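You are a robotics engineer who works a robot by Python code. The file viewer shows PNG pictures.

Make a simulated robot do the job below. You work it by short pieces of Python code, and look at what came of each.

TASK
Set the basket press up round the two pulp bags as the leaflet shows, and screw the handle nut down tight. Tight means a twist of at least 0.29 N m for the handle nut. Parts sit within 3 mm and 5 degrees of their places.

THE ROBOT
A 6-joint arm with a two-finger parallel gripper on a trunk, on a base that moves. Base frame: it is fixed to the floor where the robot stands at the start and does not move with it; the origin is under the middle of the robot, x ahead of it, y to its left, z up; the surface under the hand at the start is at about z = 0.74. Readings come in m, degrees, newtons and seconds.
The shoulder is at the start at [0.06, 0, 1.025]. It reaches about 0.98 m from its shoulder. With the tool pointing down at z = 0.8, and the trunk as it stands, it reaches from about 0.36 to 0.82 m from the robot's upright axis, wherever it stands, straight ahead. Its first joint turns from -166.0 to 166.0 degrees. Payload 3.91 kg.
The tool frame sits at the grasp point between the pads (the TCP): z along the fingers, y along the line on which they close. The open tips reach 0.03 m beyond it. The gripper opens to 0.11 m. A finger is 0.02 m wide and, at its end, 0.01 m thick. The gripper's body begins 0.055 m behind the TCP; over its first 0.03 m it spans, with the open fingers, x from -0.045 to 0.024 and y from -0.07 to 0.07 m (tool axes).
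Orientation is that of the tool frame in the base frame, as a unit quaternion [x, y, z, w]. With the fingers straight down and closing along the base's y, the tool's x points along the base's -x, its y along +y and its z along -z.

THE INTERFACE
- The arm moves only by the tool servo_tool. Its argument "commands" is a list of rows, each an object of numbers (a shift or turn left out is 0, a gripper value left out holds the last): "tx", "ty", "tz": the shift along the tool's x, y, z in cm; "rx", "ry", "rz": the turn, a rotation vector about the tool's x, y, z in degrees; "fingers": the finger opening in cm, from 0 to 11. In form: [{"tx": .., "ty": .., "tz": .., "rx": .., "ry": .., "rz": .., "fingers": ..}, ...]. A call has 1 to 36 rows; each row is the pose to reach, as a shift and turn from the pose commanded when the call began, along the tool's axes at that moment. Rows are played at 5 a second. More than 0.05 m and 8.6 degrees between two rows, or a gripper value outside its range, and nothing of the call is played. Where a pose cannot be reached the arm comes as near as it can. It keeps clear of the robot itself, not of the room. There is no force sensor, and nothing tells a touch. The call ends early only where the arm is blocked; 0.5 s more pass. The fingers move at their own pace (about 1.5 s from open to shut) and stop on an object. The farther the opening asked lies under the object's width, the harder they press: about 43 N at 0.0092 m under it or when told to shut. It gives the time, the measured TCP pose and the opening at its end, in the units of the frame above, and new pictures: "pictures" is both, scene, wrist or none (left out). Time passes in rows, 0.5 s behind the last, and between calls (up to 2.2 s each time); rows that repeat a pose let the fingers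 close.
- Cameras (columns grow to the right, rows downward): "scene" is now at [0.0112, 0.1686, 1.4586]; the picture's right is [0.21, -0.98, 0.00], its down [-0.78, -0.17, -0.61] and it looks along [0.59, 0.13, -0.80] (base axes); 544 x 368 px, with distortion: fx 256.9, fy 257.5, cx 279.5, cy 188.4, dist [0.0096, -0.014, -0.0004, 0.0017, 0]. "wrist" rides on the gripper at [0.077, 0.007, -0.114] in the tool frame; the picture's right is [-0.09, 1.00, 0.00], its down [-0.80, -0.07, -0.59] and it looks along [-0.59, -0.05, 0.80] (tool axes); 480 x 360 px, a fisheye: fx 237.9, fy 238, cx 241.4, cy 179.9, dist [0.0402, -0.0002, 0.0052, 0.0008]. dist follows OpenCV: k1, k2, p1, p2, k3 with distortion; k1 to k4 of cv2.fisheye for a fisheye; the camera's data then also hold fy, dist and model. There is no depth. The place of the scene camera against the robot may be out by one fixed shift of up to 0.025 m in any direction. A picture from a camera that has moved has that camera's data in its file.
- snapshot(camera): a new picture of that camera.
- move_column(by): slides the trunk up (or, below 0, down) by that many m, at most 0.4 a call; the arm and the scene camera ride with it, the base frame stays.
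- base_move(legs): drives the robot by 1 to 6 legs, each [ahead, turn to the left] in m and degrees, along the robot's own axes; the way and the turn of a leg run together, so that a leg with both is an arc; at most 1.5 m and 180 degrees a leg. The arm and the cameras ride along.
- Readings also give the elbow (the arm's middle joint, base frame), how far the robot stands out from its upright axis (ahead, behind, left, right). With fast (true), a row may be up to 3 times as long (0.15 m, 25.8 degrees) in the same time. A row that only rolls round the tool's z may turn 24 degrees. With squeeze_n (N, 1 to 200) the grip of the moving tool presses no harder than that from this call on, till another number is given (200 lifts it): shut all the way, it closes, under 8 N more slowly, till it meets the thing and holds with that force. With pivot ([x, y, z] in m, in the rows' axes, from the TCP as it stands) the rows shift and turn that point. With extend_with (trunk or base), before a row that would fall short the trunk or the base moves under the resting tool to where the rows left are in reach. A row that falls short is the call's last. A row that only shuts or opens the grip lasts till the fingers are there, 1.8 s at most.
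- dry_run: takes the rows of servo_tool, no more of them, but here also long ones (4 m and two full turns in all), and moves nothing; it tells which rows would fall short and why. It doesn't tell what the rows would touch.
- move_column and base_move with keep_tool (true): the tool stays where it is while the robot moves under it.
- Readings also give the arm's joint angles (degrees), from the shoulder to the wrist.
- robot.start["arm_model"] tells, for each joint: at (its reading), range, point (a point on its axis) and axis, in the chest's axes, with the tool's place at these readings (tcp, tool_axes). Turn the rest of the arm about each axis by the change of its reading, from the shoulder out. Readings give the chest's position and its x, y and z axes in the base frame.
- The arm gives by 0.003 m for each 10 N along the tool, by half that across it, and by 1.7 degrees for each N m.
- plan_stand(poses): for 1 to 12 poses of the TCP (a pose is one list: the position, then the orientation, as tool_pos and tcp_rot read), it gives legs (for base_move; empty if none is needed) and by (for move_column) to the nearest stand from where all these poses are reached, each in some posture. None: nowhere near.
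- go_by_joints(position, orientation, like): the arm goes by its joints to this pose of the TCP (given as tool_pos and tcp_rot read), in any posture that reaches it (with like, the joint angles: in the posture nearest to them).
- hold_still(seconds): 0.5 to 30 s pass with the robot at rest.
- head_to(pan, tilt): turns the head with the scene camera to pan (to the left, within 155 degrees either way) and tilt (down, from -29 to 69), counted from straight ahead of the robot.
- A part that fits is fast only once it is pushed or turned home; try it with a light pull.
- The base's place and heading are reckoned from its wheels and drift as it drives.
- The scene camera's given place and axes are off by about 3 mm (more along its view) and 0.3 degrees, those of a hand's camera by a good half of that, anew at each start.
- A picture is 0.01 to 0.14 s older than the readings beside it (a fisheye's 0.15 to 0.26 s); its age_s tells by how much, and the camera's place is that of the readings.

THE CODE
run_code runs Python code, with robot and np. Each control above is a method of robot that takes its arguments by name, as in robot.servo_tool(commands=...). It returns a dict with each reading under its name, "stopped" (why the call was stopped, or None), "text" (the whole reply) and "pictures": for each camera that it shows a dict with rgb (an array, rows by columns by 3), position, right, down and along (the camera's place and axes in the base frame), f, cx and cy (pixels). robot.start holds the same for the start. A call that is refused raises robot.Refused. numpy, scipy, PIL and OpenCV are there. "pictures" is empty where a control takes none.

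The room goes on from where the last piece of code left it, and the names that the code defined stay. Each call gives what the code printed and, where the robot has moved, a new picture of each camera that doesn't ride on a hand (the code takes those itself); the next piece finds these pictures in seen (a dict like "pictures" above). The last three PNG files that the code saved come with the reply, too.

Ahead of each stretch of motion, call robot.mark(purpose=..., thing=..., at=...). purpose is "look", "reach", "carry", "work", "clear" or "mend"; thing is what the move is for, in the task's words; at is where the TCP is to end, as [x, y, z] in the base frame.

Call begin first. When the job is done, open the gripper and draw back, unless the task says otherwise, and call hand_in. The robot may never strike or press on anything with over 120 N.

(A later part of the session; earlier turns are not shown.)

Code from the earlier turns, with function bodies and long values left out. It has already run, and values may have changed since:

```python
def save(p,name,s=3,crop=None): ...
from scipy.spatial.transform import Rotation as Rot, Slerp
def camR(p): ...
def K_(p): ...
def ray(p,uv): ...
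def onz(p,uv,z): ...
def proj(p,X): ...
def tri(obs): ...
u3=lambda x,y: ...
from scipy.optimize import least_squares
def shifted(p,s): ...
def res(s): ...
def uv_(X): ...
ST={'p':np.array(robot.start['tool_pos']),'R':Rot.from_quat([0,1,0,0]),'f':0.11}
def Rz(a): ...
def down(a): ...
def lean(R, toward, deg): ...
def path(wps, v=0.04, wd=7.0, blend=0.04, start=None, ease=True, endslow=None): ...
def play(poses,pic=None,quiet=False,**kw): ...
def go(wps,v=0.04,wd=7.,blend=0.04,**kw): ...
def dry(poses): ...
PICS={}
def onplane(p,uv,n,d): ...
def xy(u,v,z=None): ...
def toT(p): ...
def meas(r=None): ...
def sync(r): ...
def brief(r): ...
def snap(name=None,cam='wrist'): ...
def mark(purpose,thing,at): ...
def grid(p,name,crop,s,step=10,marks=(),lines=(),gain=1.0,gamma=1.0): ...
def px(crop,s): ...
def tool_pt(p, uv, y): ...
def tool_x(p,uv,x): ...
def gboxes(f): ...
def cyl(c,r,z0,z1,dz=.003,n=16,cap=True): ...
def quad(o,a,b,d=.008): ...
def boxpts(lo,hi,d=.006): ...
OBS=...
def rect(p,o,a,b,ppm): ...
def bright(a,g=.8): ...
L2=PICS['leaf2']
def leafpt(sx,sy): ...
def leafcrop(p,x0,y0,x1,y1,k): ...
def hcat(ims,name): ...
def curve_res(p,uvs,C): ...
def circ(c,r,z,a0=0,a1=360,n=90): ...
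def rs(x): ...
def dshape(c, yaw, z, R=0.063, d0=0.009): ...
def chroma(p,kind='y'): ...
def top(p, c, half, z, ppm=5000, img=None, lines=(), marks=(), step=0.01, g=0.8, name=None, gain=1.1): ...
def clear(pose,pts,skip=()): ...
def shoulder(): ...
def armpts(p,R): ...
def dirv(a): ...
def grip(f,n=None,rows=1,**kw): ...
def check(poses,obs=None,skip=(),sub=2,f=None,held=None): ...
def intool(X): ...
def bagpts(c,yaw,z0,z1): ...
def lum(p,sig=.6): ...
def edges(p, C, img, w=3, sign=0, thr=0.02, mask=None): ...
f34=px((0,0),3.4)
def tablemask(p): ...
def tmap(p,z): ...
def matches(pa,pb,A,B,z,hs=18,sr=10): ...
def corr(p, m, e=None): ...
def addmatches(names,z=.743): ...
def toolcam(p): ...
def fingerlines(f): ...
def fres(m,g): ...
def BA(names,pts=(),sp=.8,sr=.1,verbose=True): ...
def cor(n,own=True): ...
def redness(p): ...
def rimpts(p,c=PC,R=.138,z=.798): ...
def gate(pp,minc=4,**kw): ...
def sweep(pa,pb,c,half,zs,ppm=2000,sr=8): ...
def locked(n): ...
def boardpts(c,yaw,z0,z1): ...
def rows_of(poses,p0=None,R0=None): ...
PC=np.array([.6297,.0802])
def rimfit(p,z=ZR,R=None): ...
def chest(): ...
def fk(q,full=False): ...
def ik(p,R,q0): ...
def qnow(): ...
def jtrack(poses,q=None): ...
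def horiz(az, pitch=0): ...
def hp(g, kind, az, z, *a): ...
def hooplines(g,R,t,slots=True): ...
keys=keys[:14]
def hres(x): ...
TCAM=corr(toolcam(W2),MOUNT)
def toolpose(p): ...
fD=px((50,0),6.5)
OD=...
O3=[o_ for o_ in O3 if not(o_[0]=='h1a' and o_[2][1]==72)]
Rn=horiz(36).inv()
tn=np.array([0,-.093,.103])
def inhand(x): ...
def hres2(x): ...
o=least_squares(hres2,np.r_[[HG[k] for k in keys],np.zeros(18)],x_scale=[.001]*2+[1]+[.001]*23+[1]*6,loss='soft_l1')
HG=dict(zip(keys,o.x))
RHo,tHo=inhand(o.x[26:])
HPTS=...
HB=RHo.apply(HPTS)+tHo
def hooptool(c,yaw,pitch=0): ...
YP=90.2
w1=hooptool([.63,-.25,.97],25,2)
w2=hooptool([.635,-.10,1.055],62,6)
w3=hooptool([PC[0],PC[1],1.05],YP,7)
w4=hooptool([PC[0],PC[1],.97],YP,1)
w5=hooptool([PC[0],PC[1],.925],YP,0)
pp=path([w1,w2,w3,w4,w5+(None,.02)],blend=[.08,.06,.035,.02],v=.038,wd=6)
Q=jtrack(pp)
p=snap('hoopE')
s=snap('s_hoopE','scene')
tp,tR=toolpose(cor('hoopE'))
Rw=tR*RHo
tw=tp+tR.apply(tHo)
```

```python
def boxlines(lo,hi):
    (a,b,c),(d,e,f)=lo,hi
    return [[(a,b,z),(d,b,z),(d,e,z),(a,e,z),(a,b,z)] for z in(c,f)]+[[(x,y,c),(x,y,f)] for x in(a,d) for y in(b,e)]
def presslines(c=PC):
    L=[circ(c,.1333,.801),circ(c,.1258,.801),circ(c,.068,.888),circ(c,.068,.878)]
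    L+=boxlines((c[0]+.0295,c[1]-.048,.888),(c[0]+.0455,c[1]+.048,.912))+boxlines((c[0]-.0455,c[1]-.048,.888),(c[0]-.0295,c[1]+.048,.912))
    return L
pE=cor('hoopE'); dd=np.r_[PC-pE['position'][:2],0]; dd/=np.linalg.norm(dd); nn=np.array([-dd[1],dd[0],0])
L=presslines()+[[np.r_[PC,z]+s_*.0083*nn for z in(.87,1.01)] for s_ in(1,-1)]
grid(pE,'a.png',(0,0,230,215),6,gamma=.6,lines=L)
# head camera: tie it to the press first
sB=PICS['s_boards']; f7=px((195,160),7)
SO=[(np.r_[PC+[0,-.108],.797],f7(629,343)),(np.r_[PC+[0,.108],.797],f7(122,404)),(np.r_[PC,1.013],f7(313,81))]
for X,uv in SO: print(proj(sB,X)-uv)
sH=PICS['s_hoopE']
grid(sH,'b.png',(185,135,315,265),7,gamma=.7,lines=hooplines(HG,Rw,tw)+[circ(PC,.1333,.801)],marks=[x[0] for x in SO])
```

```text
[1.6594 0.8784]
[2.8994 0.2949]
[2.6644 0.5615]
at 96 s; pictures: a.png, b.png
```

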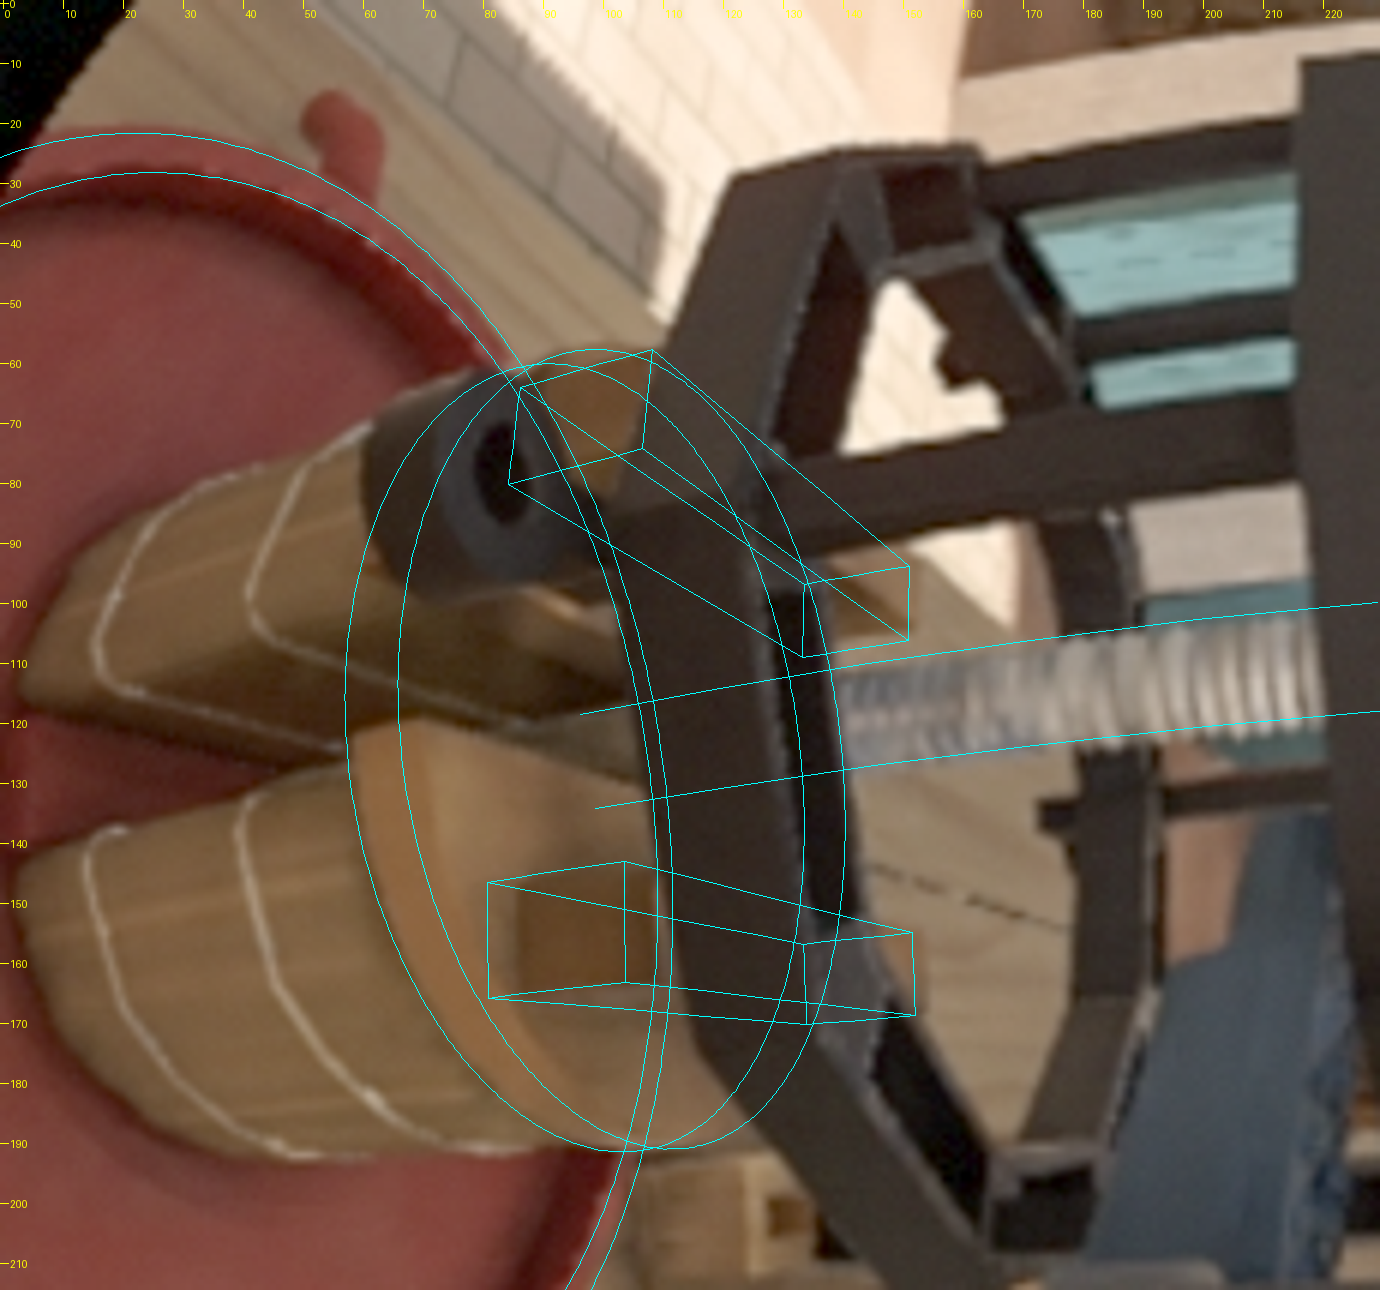

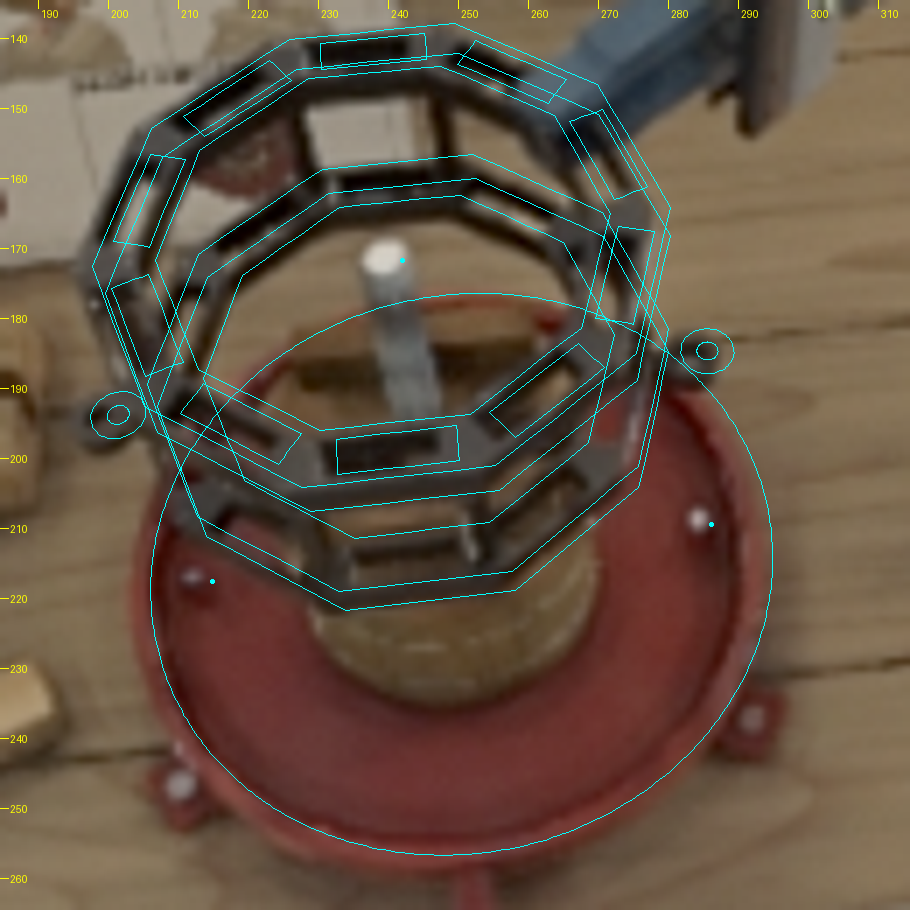

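```python
E_=edges(sB,circ(PC+[0,.005],.135,.801,100,280,120),redness(sB),w=3,thr=.02)
E_=np.r_[E_,edges(sB,circ(PC+[0,.005],.135,.801,-80,-35,40),redness(sB),w=3,thr=.02),edges(sB,circ(PC+[0,.005],.135,.801,35,80,40),redness(sB),w=3,thr=.02)]
def scorr(p,x): return corr(p,np.r_[x[:3],0,0,0],np.r_[0,0,0,x[3:6]])
wash=np.r_[1.035,-.16]
def sres(x):
    q=scorr(sB,x); o=[x[:3]/.3,x[3:6]/15]
    o+=[(proj(q,X)-uv)/.25 for X,uv in SO[2:]]
    o+=[(proj(q,np.r_[PC+s_*x[6]*dirv(x[8])[:2],x[7]])-uv)/.25 for s_,(X,uv) in zip((-1,1),SO[:2])]+[[(x[6]-.108)/.001,(x[7]-.799)/.003]]
    o+=[np.array(curve_res(q,E_,circ(PC,.1333,.801,n=200)))/1.5]
    return np.concatenate(o)
o=least_squares(sres,np.r_[np.zeros(6),.108,.799,90],loss='soft_l1',x_scale=[1]*6+[.001,.001,1]); print(o.x,np.round(o.fun[:14],1)); SX=o.x[:6]
q=scorr(sH,SX); g7=px((185,140),7)
ears=onz(q,[g7(100,392),g7(688,326)],tw[2]+.0097); print('ears',ears,'mid',ears.mean(0),'yaw',np.degrees(np.arctan2(*(ears[0]-ears[1])[[1,0]])))
grid(q,'b.png',(185,135,315,265),8,gamma=.7,lines=hooplines(HG,Rw,tw)+[circ(PC,.1333,.801)],marks=[x[0] for x in SO])
for n,uv in [('h1d',f34(963,577)),('bag1e',px((150,0),3.2)(1240-800,657))]:
    p=locked(n); print(n,[onz(p,uv,z) for z in(.795,.80)])
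```

```text
[ 1.0193 -0.3255  0.1871 -7.7843 -8.1166 -5.7879  0.1078  0.8126 90.3073] [ 3.4 -1.1  0.6 -0.5 -0.5 -0.4  0.6  5.9  0.9  0.1  0.6  0.2 -0.2  4.5]
ears [[ 0.6302  0.1942  0.9352]
 [ 0.6307 -0.0215  0.9352]] mid [0.6304 0.0863 0.9352] yaw 90.13991032559402
h1d [array([0.6277, 0.1911, 0.795 ]), array([0.6284, 0.1886, 0.8   ])]
bag1e [array([ 0.6312, -0.0353,  0.795 ]), array([ 0.6303, -0.0315,  0.8   ])]
at 96 s; pictures: b.png
```

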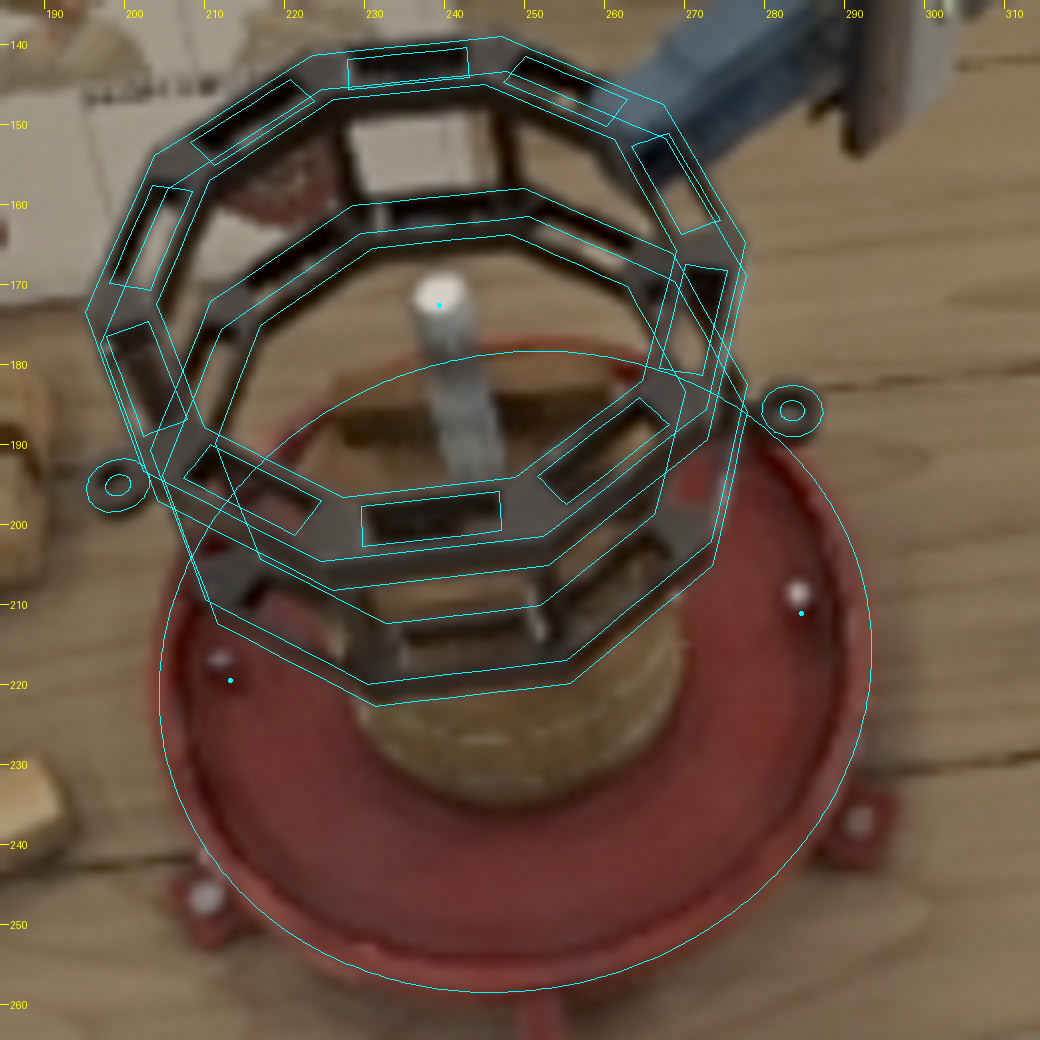

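```python
def correct(Rnow,tnow,Rwant,twant):
    # command that moves a held part from its seen pose to the wanted pose
    dR=Rwant*Rnow.inv(); return np.array(twant)+dR.apply(ST['p']-tnow), dR*ST['R']
YP=90.3; tgt=lambda z:np.r_[PC+[.0003,.0003],z]
a1=correct(Rw,tw,Rz(YP),tgt(.912)); a2=correct(Rw,tw,Rz(YP),tgt(.812))
pp=path([a1+(None,.008),a2+(None,.012)],blend=.002)
gate(pp,f=.016,obs=['spindle','board1','board2','tray','table'])
play(pp)
p=snap('hoopF'); s=snap('s_hoopF','scene')
tp,tR=toolpose(cor('hoopF')); Rw=tR*RHo; tw=tp+tR.apply(tHo); print('frame',tw,Rw.as_euler('xyz',degrees=True))
pins=[[np.r_[PC+s_*.108*dirv(YP)[:2],z] for z in(.782,.803)] for s_ in(1,-1)]
grid(cor('hoopF'),'a.png',(0,0,290,215),5.5,gamma=.6,lines=pins+[circ(PC,.1333,.801),circ(PC,.0667,.891)])
grid(s,'b.png',(185,140,315,270),7,gamma=.7)
```

```text
12 every row is in reach {'board1': (7.0, 'tip-', 11)}
t 99.8 pos [ 0.6898 -0.0047  0.9041] err mm [0.3 0.9 0.1] deg [-0.2  0.  -0.2] open 0.0159 J [7.3, 58.7, 0.0, 105.9, 48.1, 101.1, -78.3] chestz 1.0736  
frame [0.6287 0.0785 0.8126] [ 0.7016 -0.1034 90.1497]
at 100 s; pictures: scene, a.png, b.png
```

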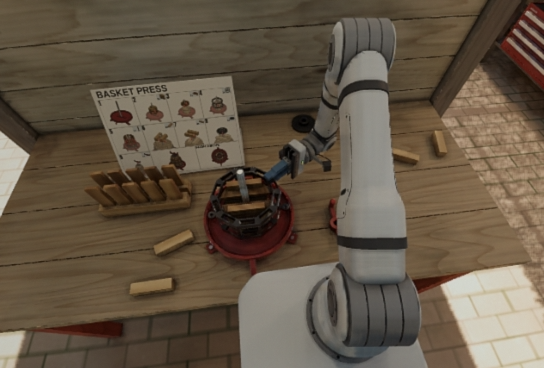

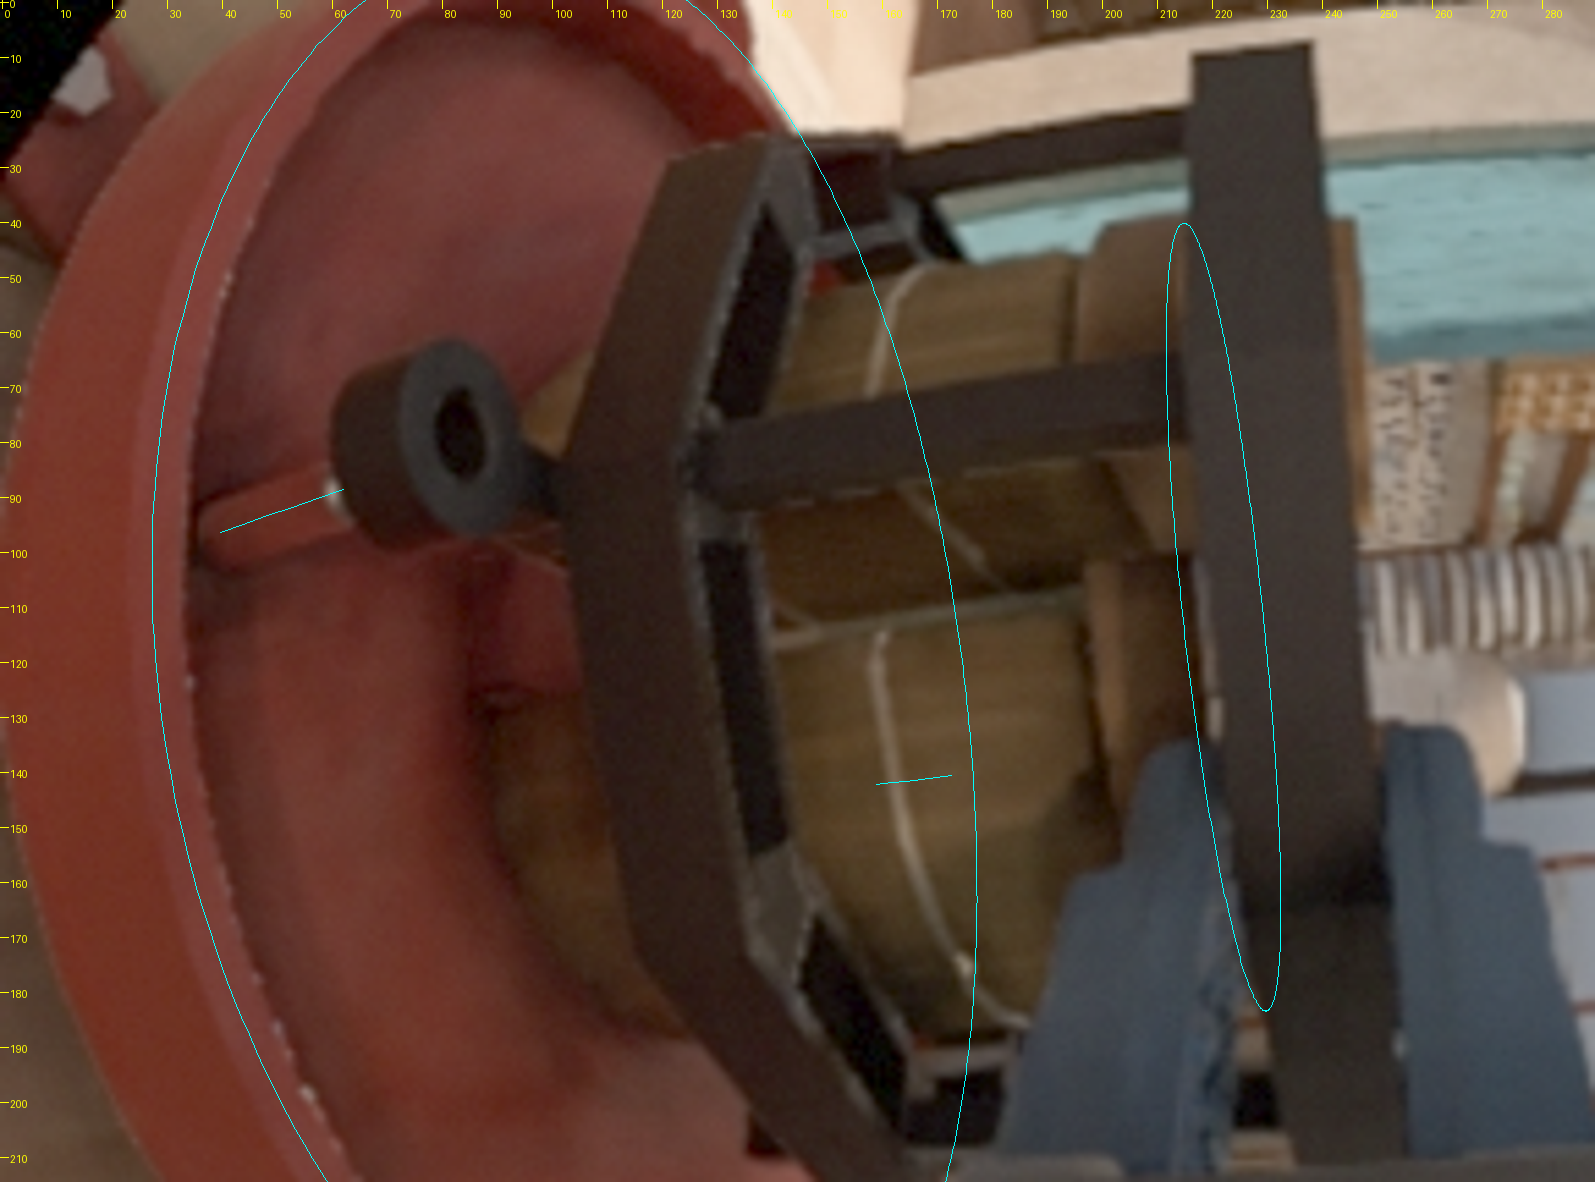

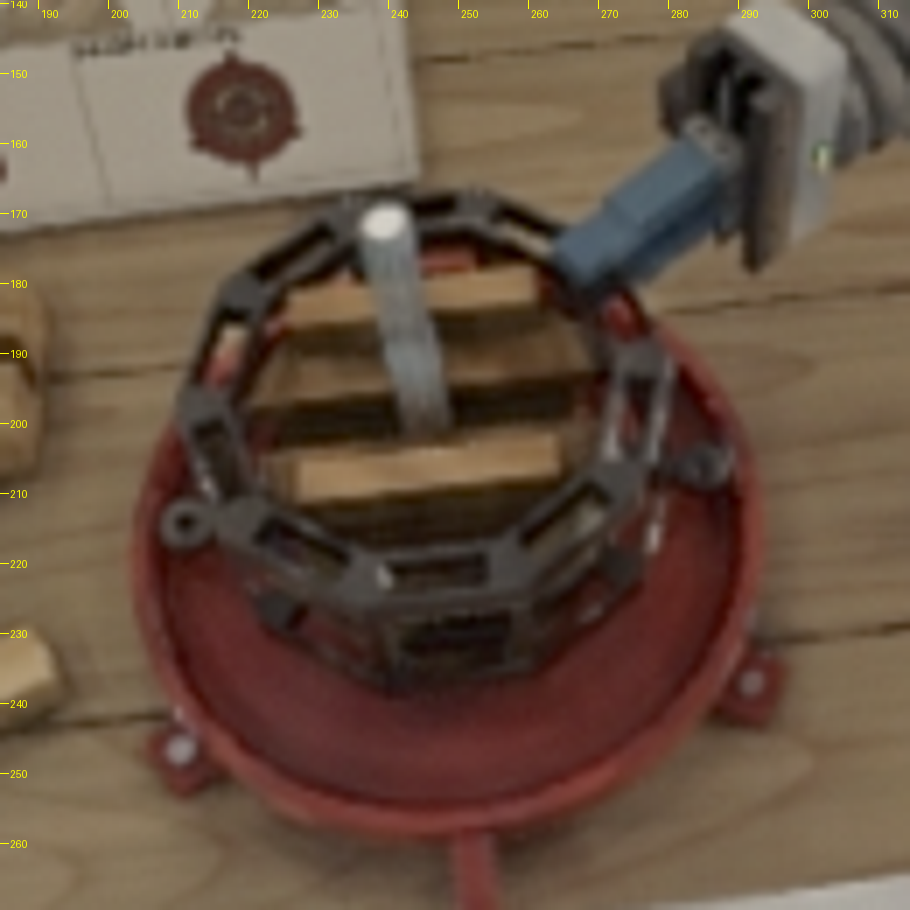

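```python
tgt=lambda z:np.r_[PC,z]
a1=correct(Rw,tw,Rz(YP),tgt(.808)); a2=correct(Rw,tw,Rz(YP),tgt(.796))
play(path([a1+(None,.004),a2+(None,.005)],blend=.001))
p=snap('hoopG'); s=snap('s_hoopG','scene')
tp,tR=toolpose(cor('hoopG')); Rw=tR*RHo; tw=tp+tR.apply(tHo); print('frame',tw,Rw.as_euler('xyz',degrees=True))
grid(cor('hoopG'),'a.png',(0,0,290,215),5,gamma=.6,lines=pins+hooplines(HG,Rw,tw,False))
grid(s,'b.png',(185,140,315,270),7,gamma=.7)
```

```text
t 101.2 pos [ 0.6901 -0.0017  0.889 ] err mm [0.5 1.9 0.7] deg [ 0.1 -0.1  0. ] open 0.016 J [6.9, 60.7, 0.0, 104.7, 47.9, 100.3, -79.5] chestz 1.0736  
frame [0.6299 0.0805 0.7972] [-0.0318 -0.197  90.5959]
at 101 s; pictures: scene, a.png, b.png
```

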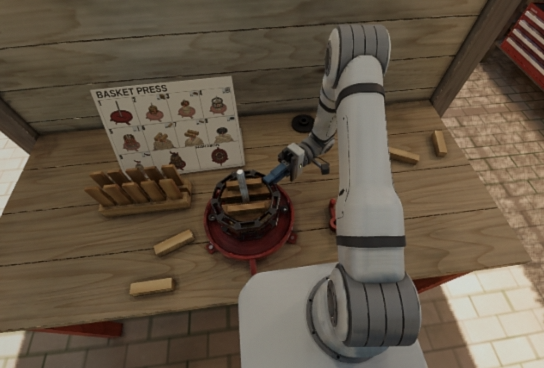

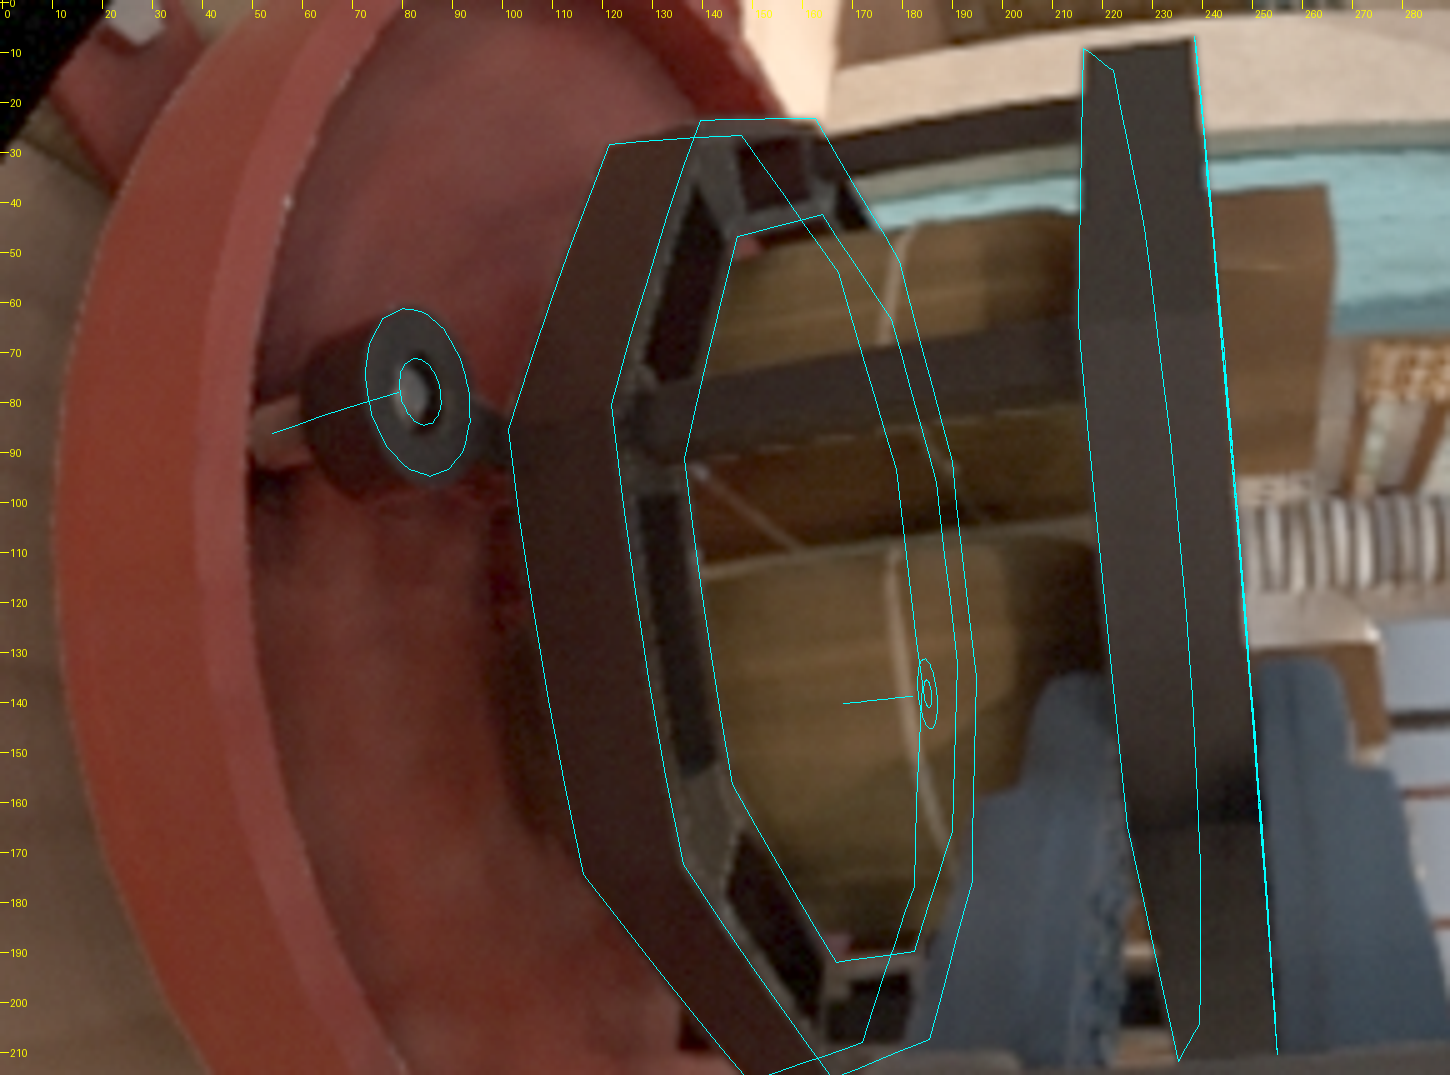

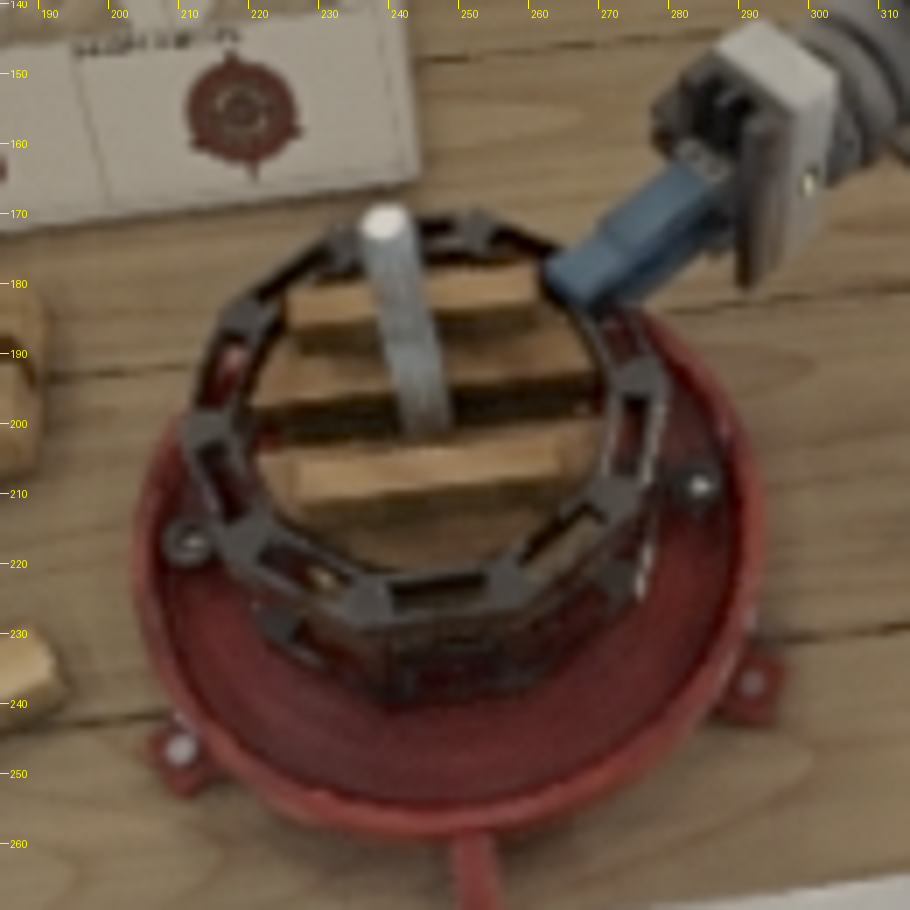

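```python
go([(ST['p']+[0,0,-.0165],None)],v=.005)
p=snap('hoopH')
tp,tR=toolpose(cor('hoopH')); Rw=tR*RHo; tw=tp+tR.apply(tHo); print('frame',tw,Rw.as_euler('xyz',degrees=True))
grid(cor('hoopH'),'a.png',(0,0,290,215),5,gamma=.6,lines=pins+hooplines(HG,Rw,tw,False))
```

```text
t 102.4 pos [ 0.6884 -0.0032  0.8739] err mm [-1.2  0.5  2.1] deg [ 0.1  0.  -0.1] open 0.016 J [6.9, 62.8, 0.0, 103.6, 47.8, 99.7, -80.3] chestz 1.0736  
frame [0.6296 0.0804 0.7809] [-0.0843 -0.4233 90.4935]
at 102 s; pictures: scene, a.png
```

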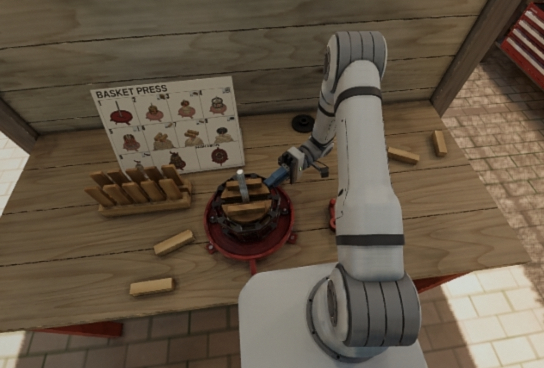

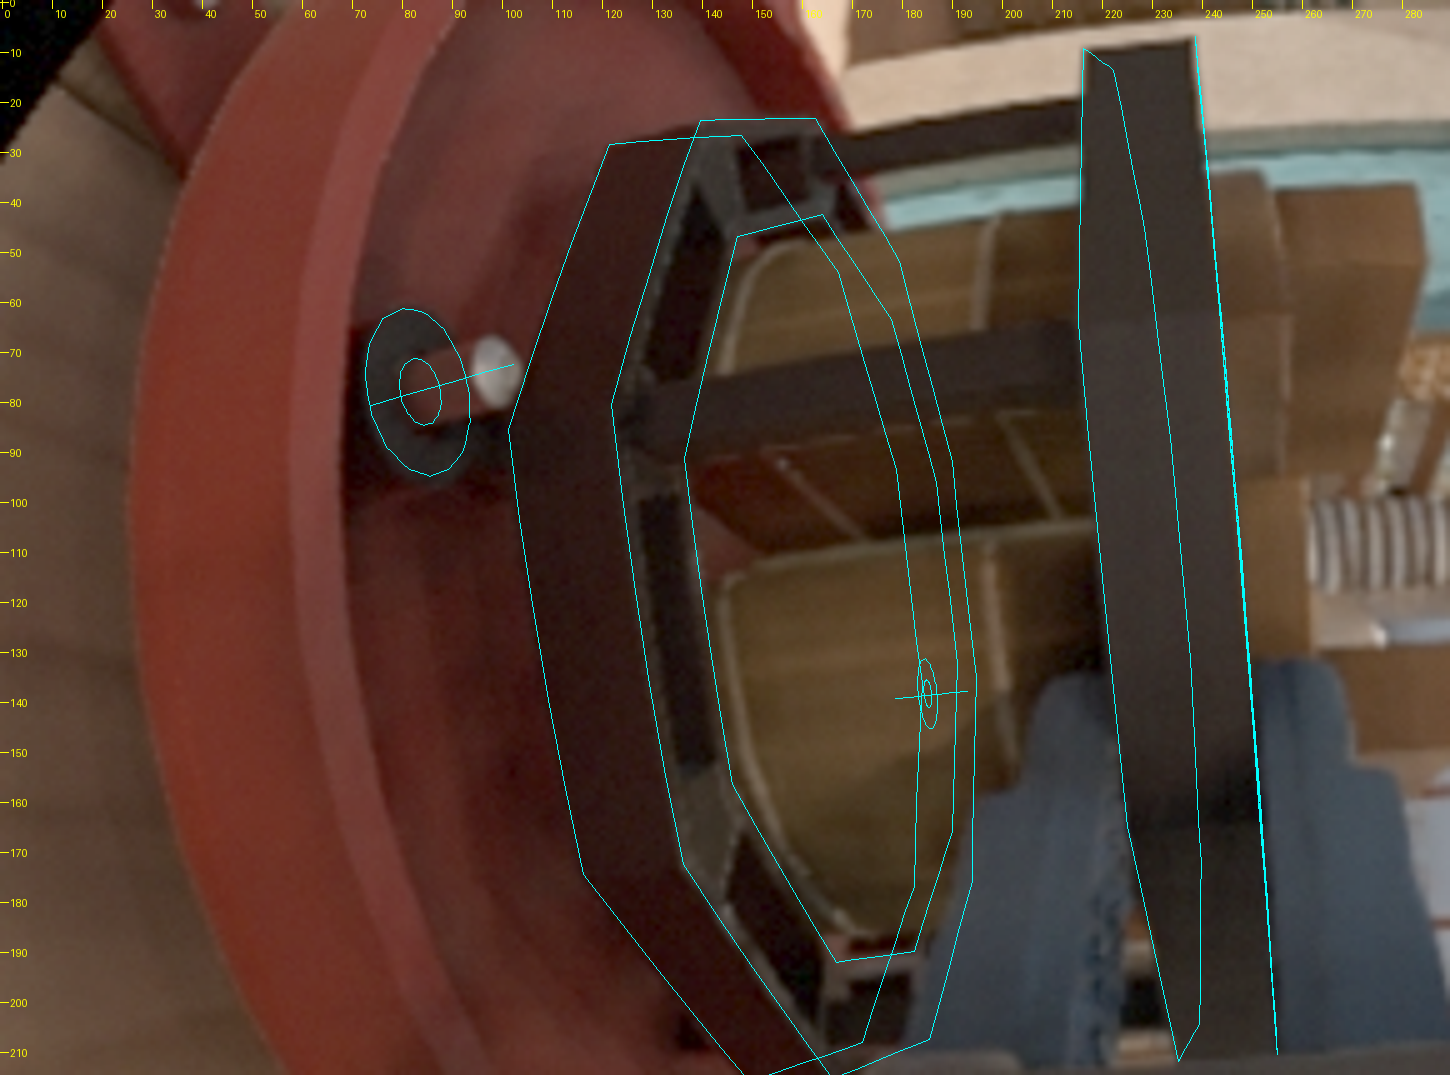

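```python
ZF=.7815
OBS.pop('hoop0',None)
OBS['hoop']=Rz(YP).apply(HPTS)+np.r_[PC,ZF]
for k,s_ in(('board1',1),('board2',-1)):
    OBS[k]=np.concatenate([boardpts((PC[0]+s_*.0095,PC[1]),90-90*s_,.879,.891),boxpts((PC[0]+s_*.0375-.008,PC[1]-.048,.891),(PC[0]+s_*.0375+.008,PC[1]+.048,.915),.003)])
P0=ST['p'].copy(); back=P0+.045*dirv(306)
mark('clear','hoop frame',back)
grip(.03)
snap('hoopI')
pp=path([(back,None,.03,.02),([.755,-.035,.96],horiz(140,45),.03),([.775,.14,1.02],down(255),.028),([.765,.305,.975],down(270),.026)],blend=[.012,.06,.07],v=.045,wd=8)
gate(pp,obs=['spindle','board1','hoop','leaflet','rack','tray'])
mark('reach','stave',[.75,.31,.88])
play(pp)
p=snap('rack0'); s=snap('s_rack0','scene')
grid(p,'a.png',(90,0,390,220),5,gamma=.8)
grid(s,'b.png',(75,150,315,270),6,gamma=.7)
```

```text
t 103.9 pos [ 0.6902 -0.0042  0.8718] err mm [ 0.6 -0.6 -0. ] deg [ 0.1  0.1 -0.1] open 0.0302 J [6.9, 62.9, 0.0, 103.6, 47.8, 99.6, -80.2] chestz 1.0736  
19 every row is in reach {'board1': (9.0, 'tip+', 0), 'hoop': (4.9, 'tip+', 0), 'tray': (24.6, 'rail', 0)}
t 108.1 pos [0.7639 0.3046 0.9767] err mm [-1.1 -0.4  1.7] deg [-0.  -0.2  0.1] open 0.0265 J [-42.6, 39.4, 0.0, 84.8, -0.2, 55.7, -46.8] chestz 1.0736
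at 108 s; pictures: scene, a.png, b.png
```

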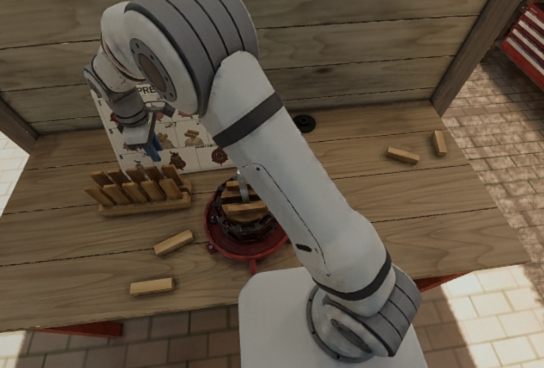

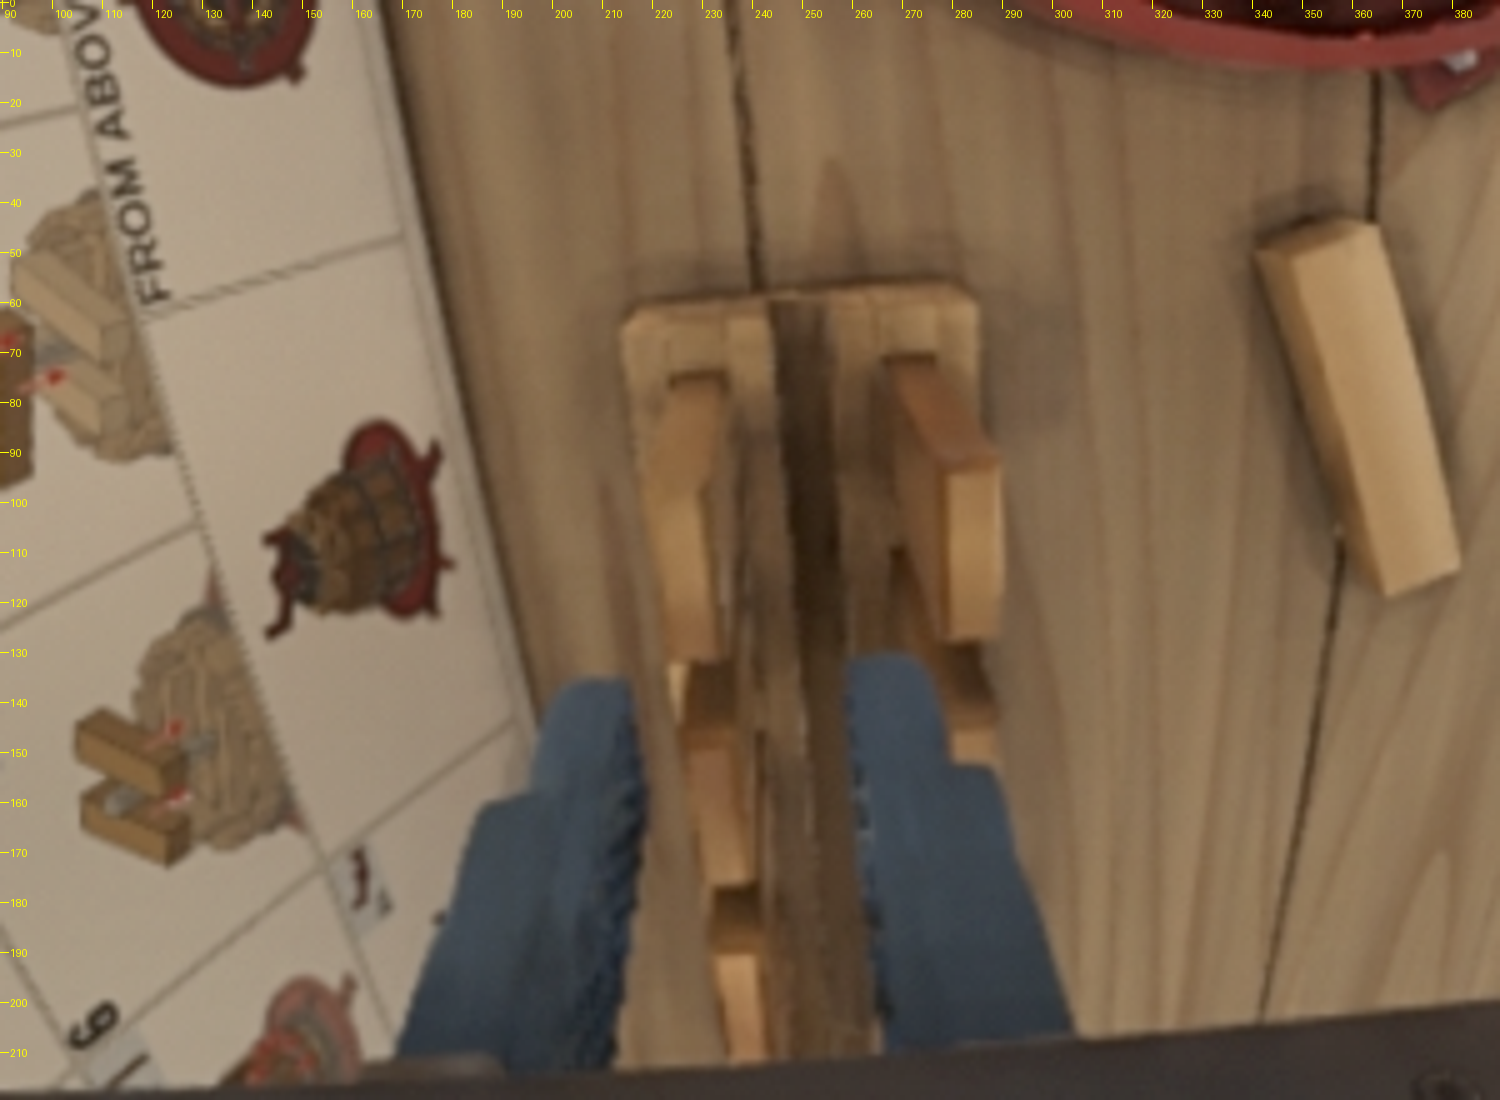

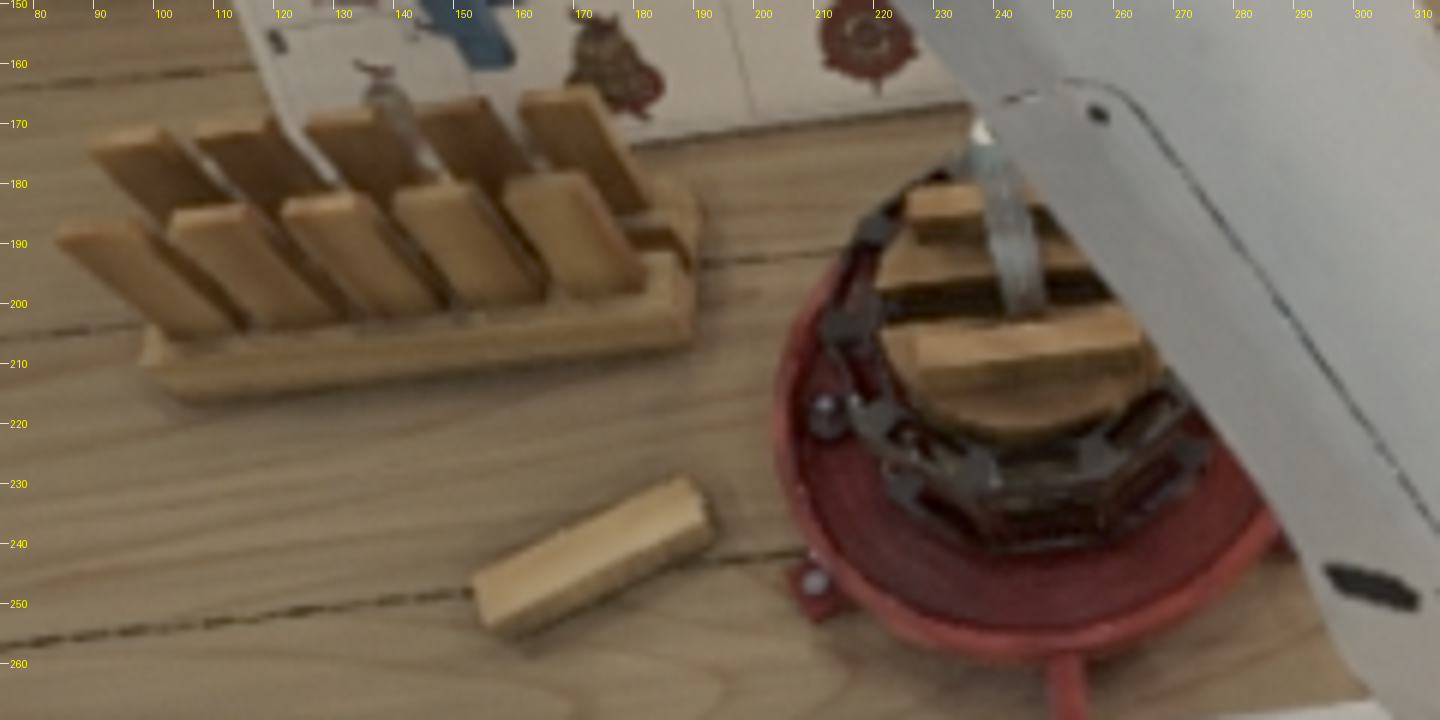

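```python
f7a=px((195,160),7);f7b=px((345,115),7);f6=px((75,150),6);f5=px((90,0),5)
R0=cor('rack0')
print('blk1 top',onz(R0,[f5(1296,262),f5(1380,226),f5(1461,566),f5(1387,598)],.765))
SO2=[((.6303,-.0278,.802),f7a(629,343)),((.6291,.1882,.802),f7a(122,404)),((.6297,.0802,1.013),f7a(313,81)),((.8855,-.3865,.753),f7b(165,213)),((.8855,-.5205,.753),f7b(402,190)),((.5145,-.5678,.753),f7b(820,803)),((.5145,-.7015,.753),f7b(1093,768))]
blk=[(f5(1296,262),f6(688,475)),(f5(1380,226),f6(707,510)),(f5(1461,566),f6(490,612)),(f5(1387,598),f6(470,577))]
def sres(x):
    q=scorr(sB,x); o=[x[:3]/.4,x[3:6]/15]
    o+=[(proj(q,X)-uv)/.35 for X,uv in SO2]
    o+=[(proj(q,onz(R0,a,x[6]))-b)/.5 for a,b in blk]+[[(x[6]-.765)/.002]]
    return np.concatenate(o)
o=least_squares(sres,np.r_[np.zeros(6),.765],loss='soft_l1',x_scale=[1]*6+[.001]); print(o.x,np.round(o.fun,1)); SX=o.x[:6]
SC=scorr(sB,SX)
def sc(p): return SC|{'rgb':p['rgb']}
print('front1',tri([(R0,f5(974,553)),(SC,f6(543,180))]),'back1',tri([(R0,f5(680,575)),(SC,f6(555,93))]),'back2',tri([(R0,f5(722,808)),(SC,f6(452,105))]))
for z in (.87,.875): print(z,onz(R0,[f5(947,470),f5(1000,463),f5(1003,637),f5(948,641)],z).ravel())
print(onz(SC,[f6(*q) for q in[(543,180),(435,191),(323,203),(210,216),(97,229),(555,93),(452,105),(343,116),(235,128),(127,139)]],.872))
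for z in (.765,.77,.775): print('slot',z,onz(R0,[f5(882,354),f5(936,352),f5(668,373),f5(726,370)],z).ravel())
print(R0['position'])
top(R0,(.765,.35),(.05,.09),.872,7000,name='a.png')
grid(L2,'b.png',(380,0,480,100),8,gamma=.8)
```

```text
blk1 top [[0.6146 0.2679 0.765 ]
 [0.59   0.2565 0.765 ]
 [0.5489 0.3575 0.765 ]
 [0.5738 0.3683 0.765 ]]
[ 0.1521  0.0656 -0.0987 -3.1222 -4.7813 -0.5799  0.7676] [ 0.4  0.2 -0.2 -0.2 -0.3 -0.  -1.  -0.5  1.5 -1.5  0.7  0.4 -0.5 -0.1 -0.5 -0.3 -0.6  0.3  2.2  0.2 -1.1 -0.3 -0.8  2.2 -0.2  2.8  1.2 -0.9  1.3]
front1 (array([0.7232, 0.307 , 0.8835]), [array([-0., -0.]), array([ 0., -0.])]) back1 (array([0.7762, 0.3072, 0.883 ]), [array([-0.1, -0.3]), array([-0.1, -0. ])]) back2 (array([0.7735, 0.3561, 0.8848]), [array([-0. , -0.2]), array([-0.1, -0. ])])
0.87 [0.726  0.2952 0.87   0.7161 0.2943 0.87   0.7154 0.33   0.87   0.7264 0.3302 0.87  ]
0.875 [0.7267 0.2937 0.875  0.717  0.2928 0.875  0.7163 0.3277 0.875  0.7271 0.3279 0.875 ]
[[0.7317 0.312  0.872 ]
 [0.7317 0.3635 0.872 ]
 [0.7313 0.4164 0.872 ]
 [0.7303 0.4692 0.872 ]
 [0.7295 0.5217 0.872 ]
 [0.7852 0.3118 0.872 ]
 [0.784  0.3626 0.872 ]
 [0.7837 0.416  0.872 ]
 [0.7828 0.4684 0.872 ]
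 [0.7826 0.5206 0.872 ]]
slot 0.765 [0.7287 0.2922 0.765  0.7143 0.2924 0.765  0.7854 0.2927 0.765  0.77   0.2934 0.765 ]
slot 0.77 [0.7291 0.2913 0.77   0.715  0.2915 0.77   0.7849 0.2917 0.77   0.7698 0.2924 0.77  ]
slot 0.775 [0.7295 0.2903 0.775  0.7156 0.2905 0.775  0.7845 0.2908 0.775  0.7696 0.2915 0.775 ]
[0.7543 0.2325 1.0862]
at 108 s; pictures: a.png, b.png
```

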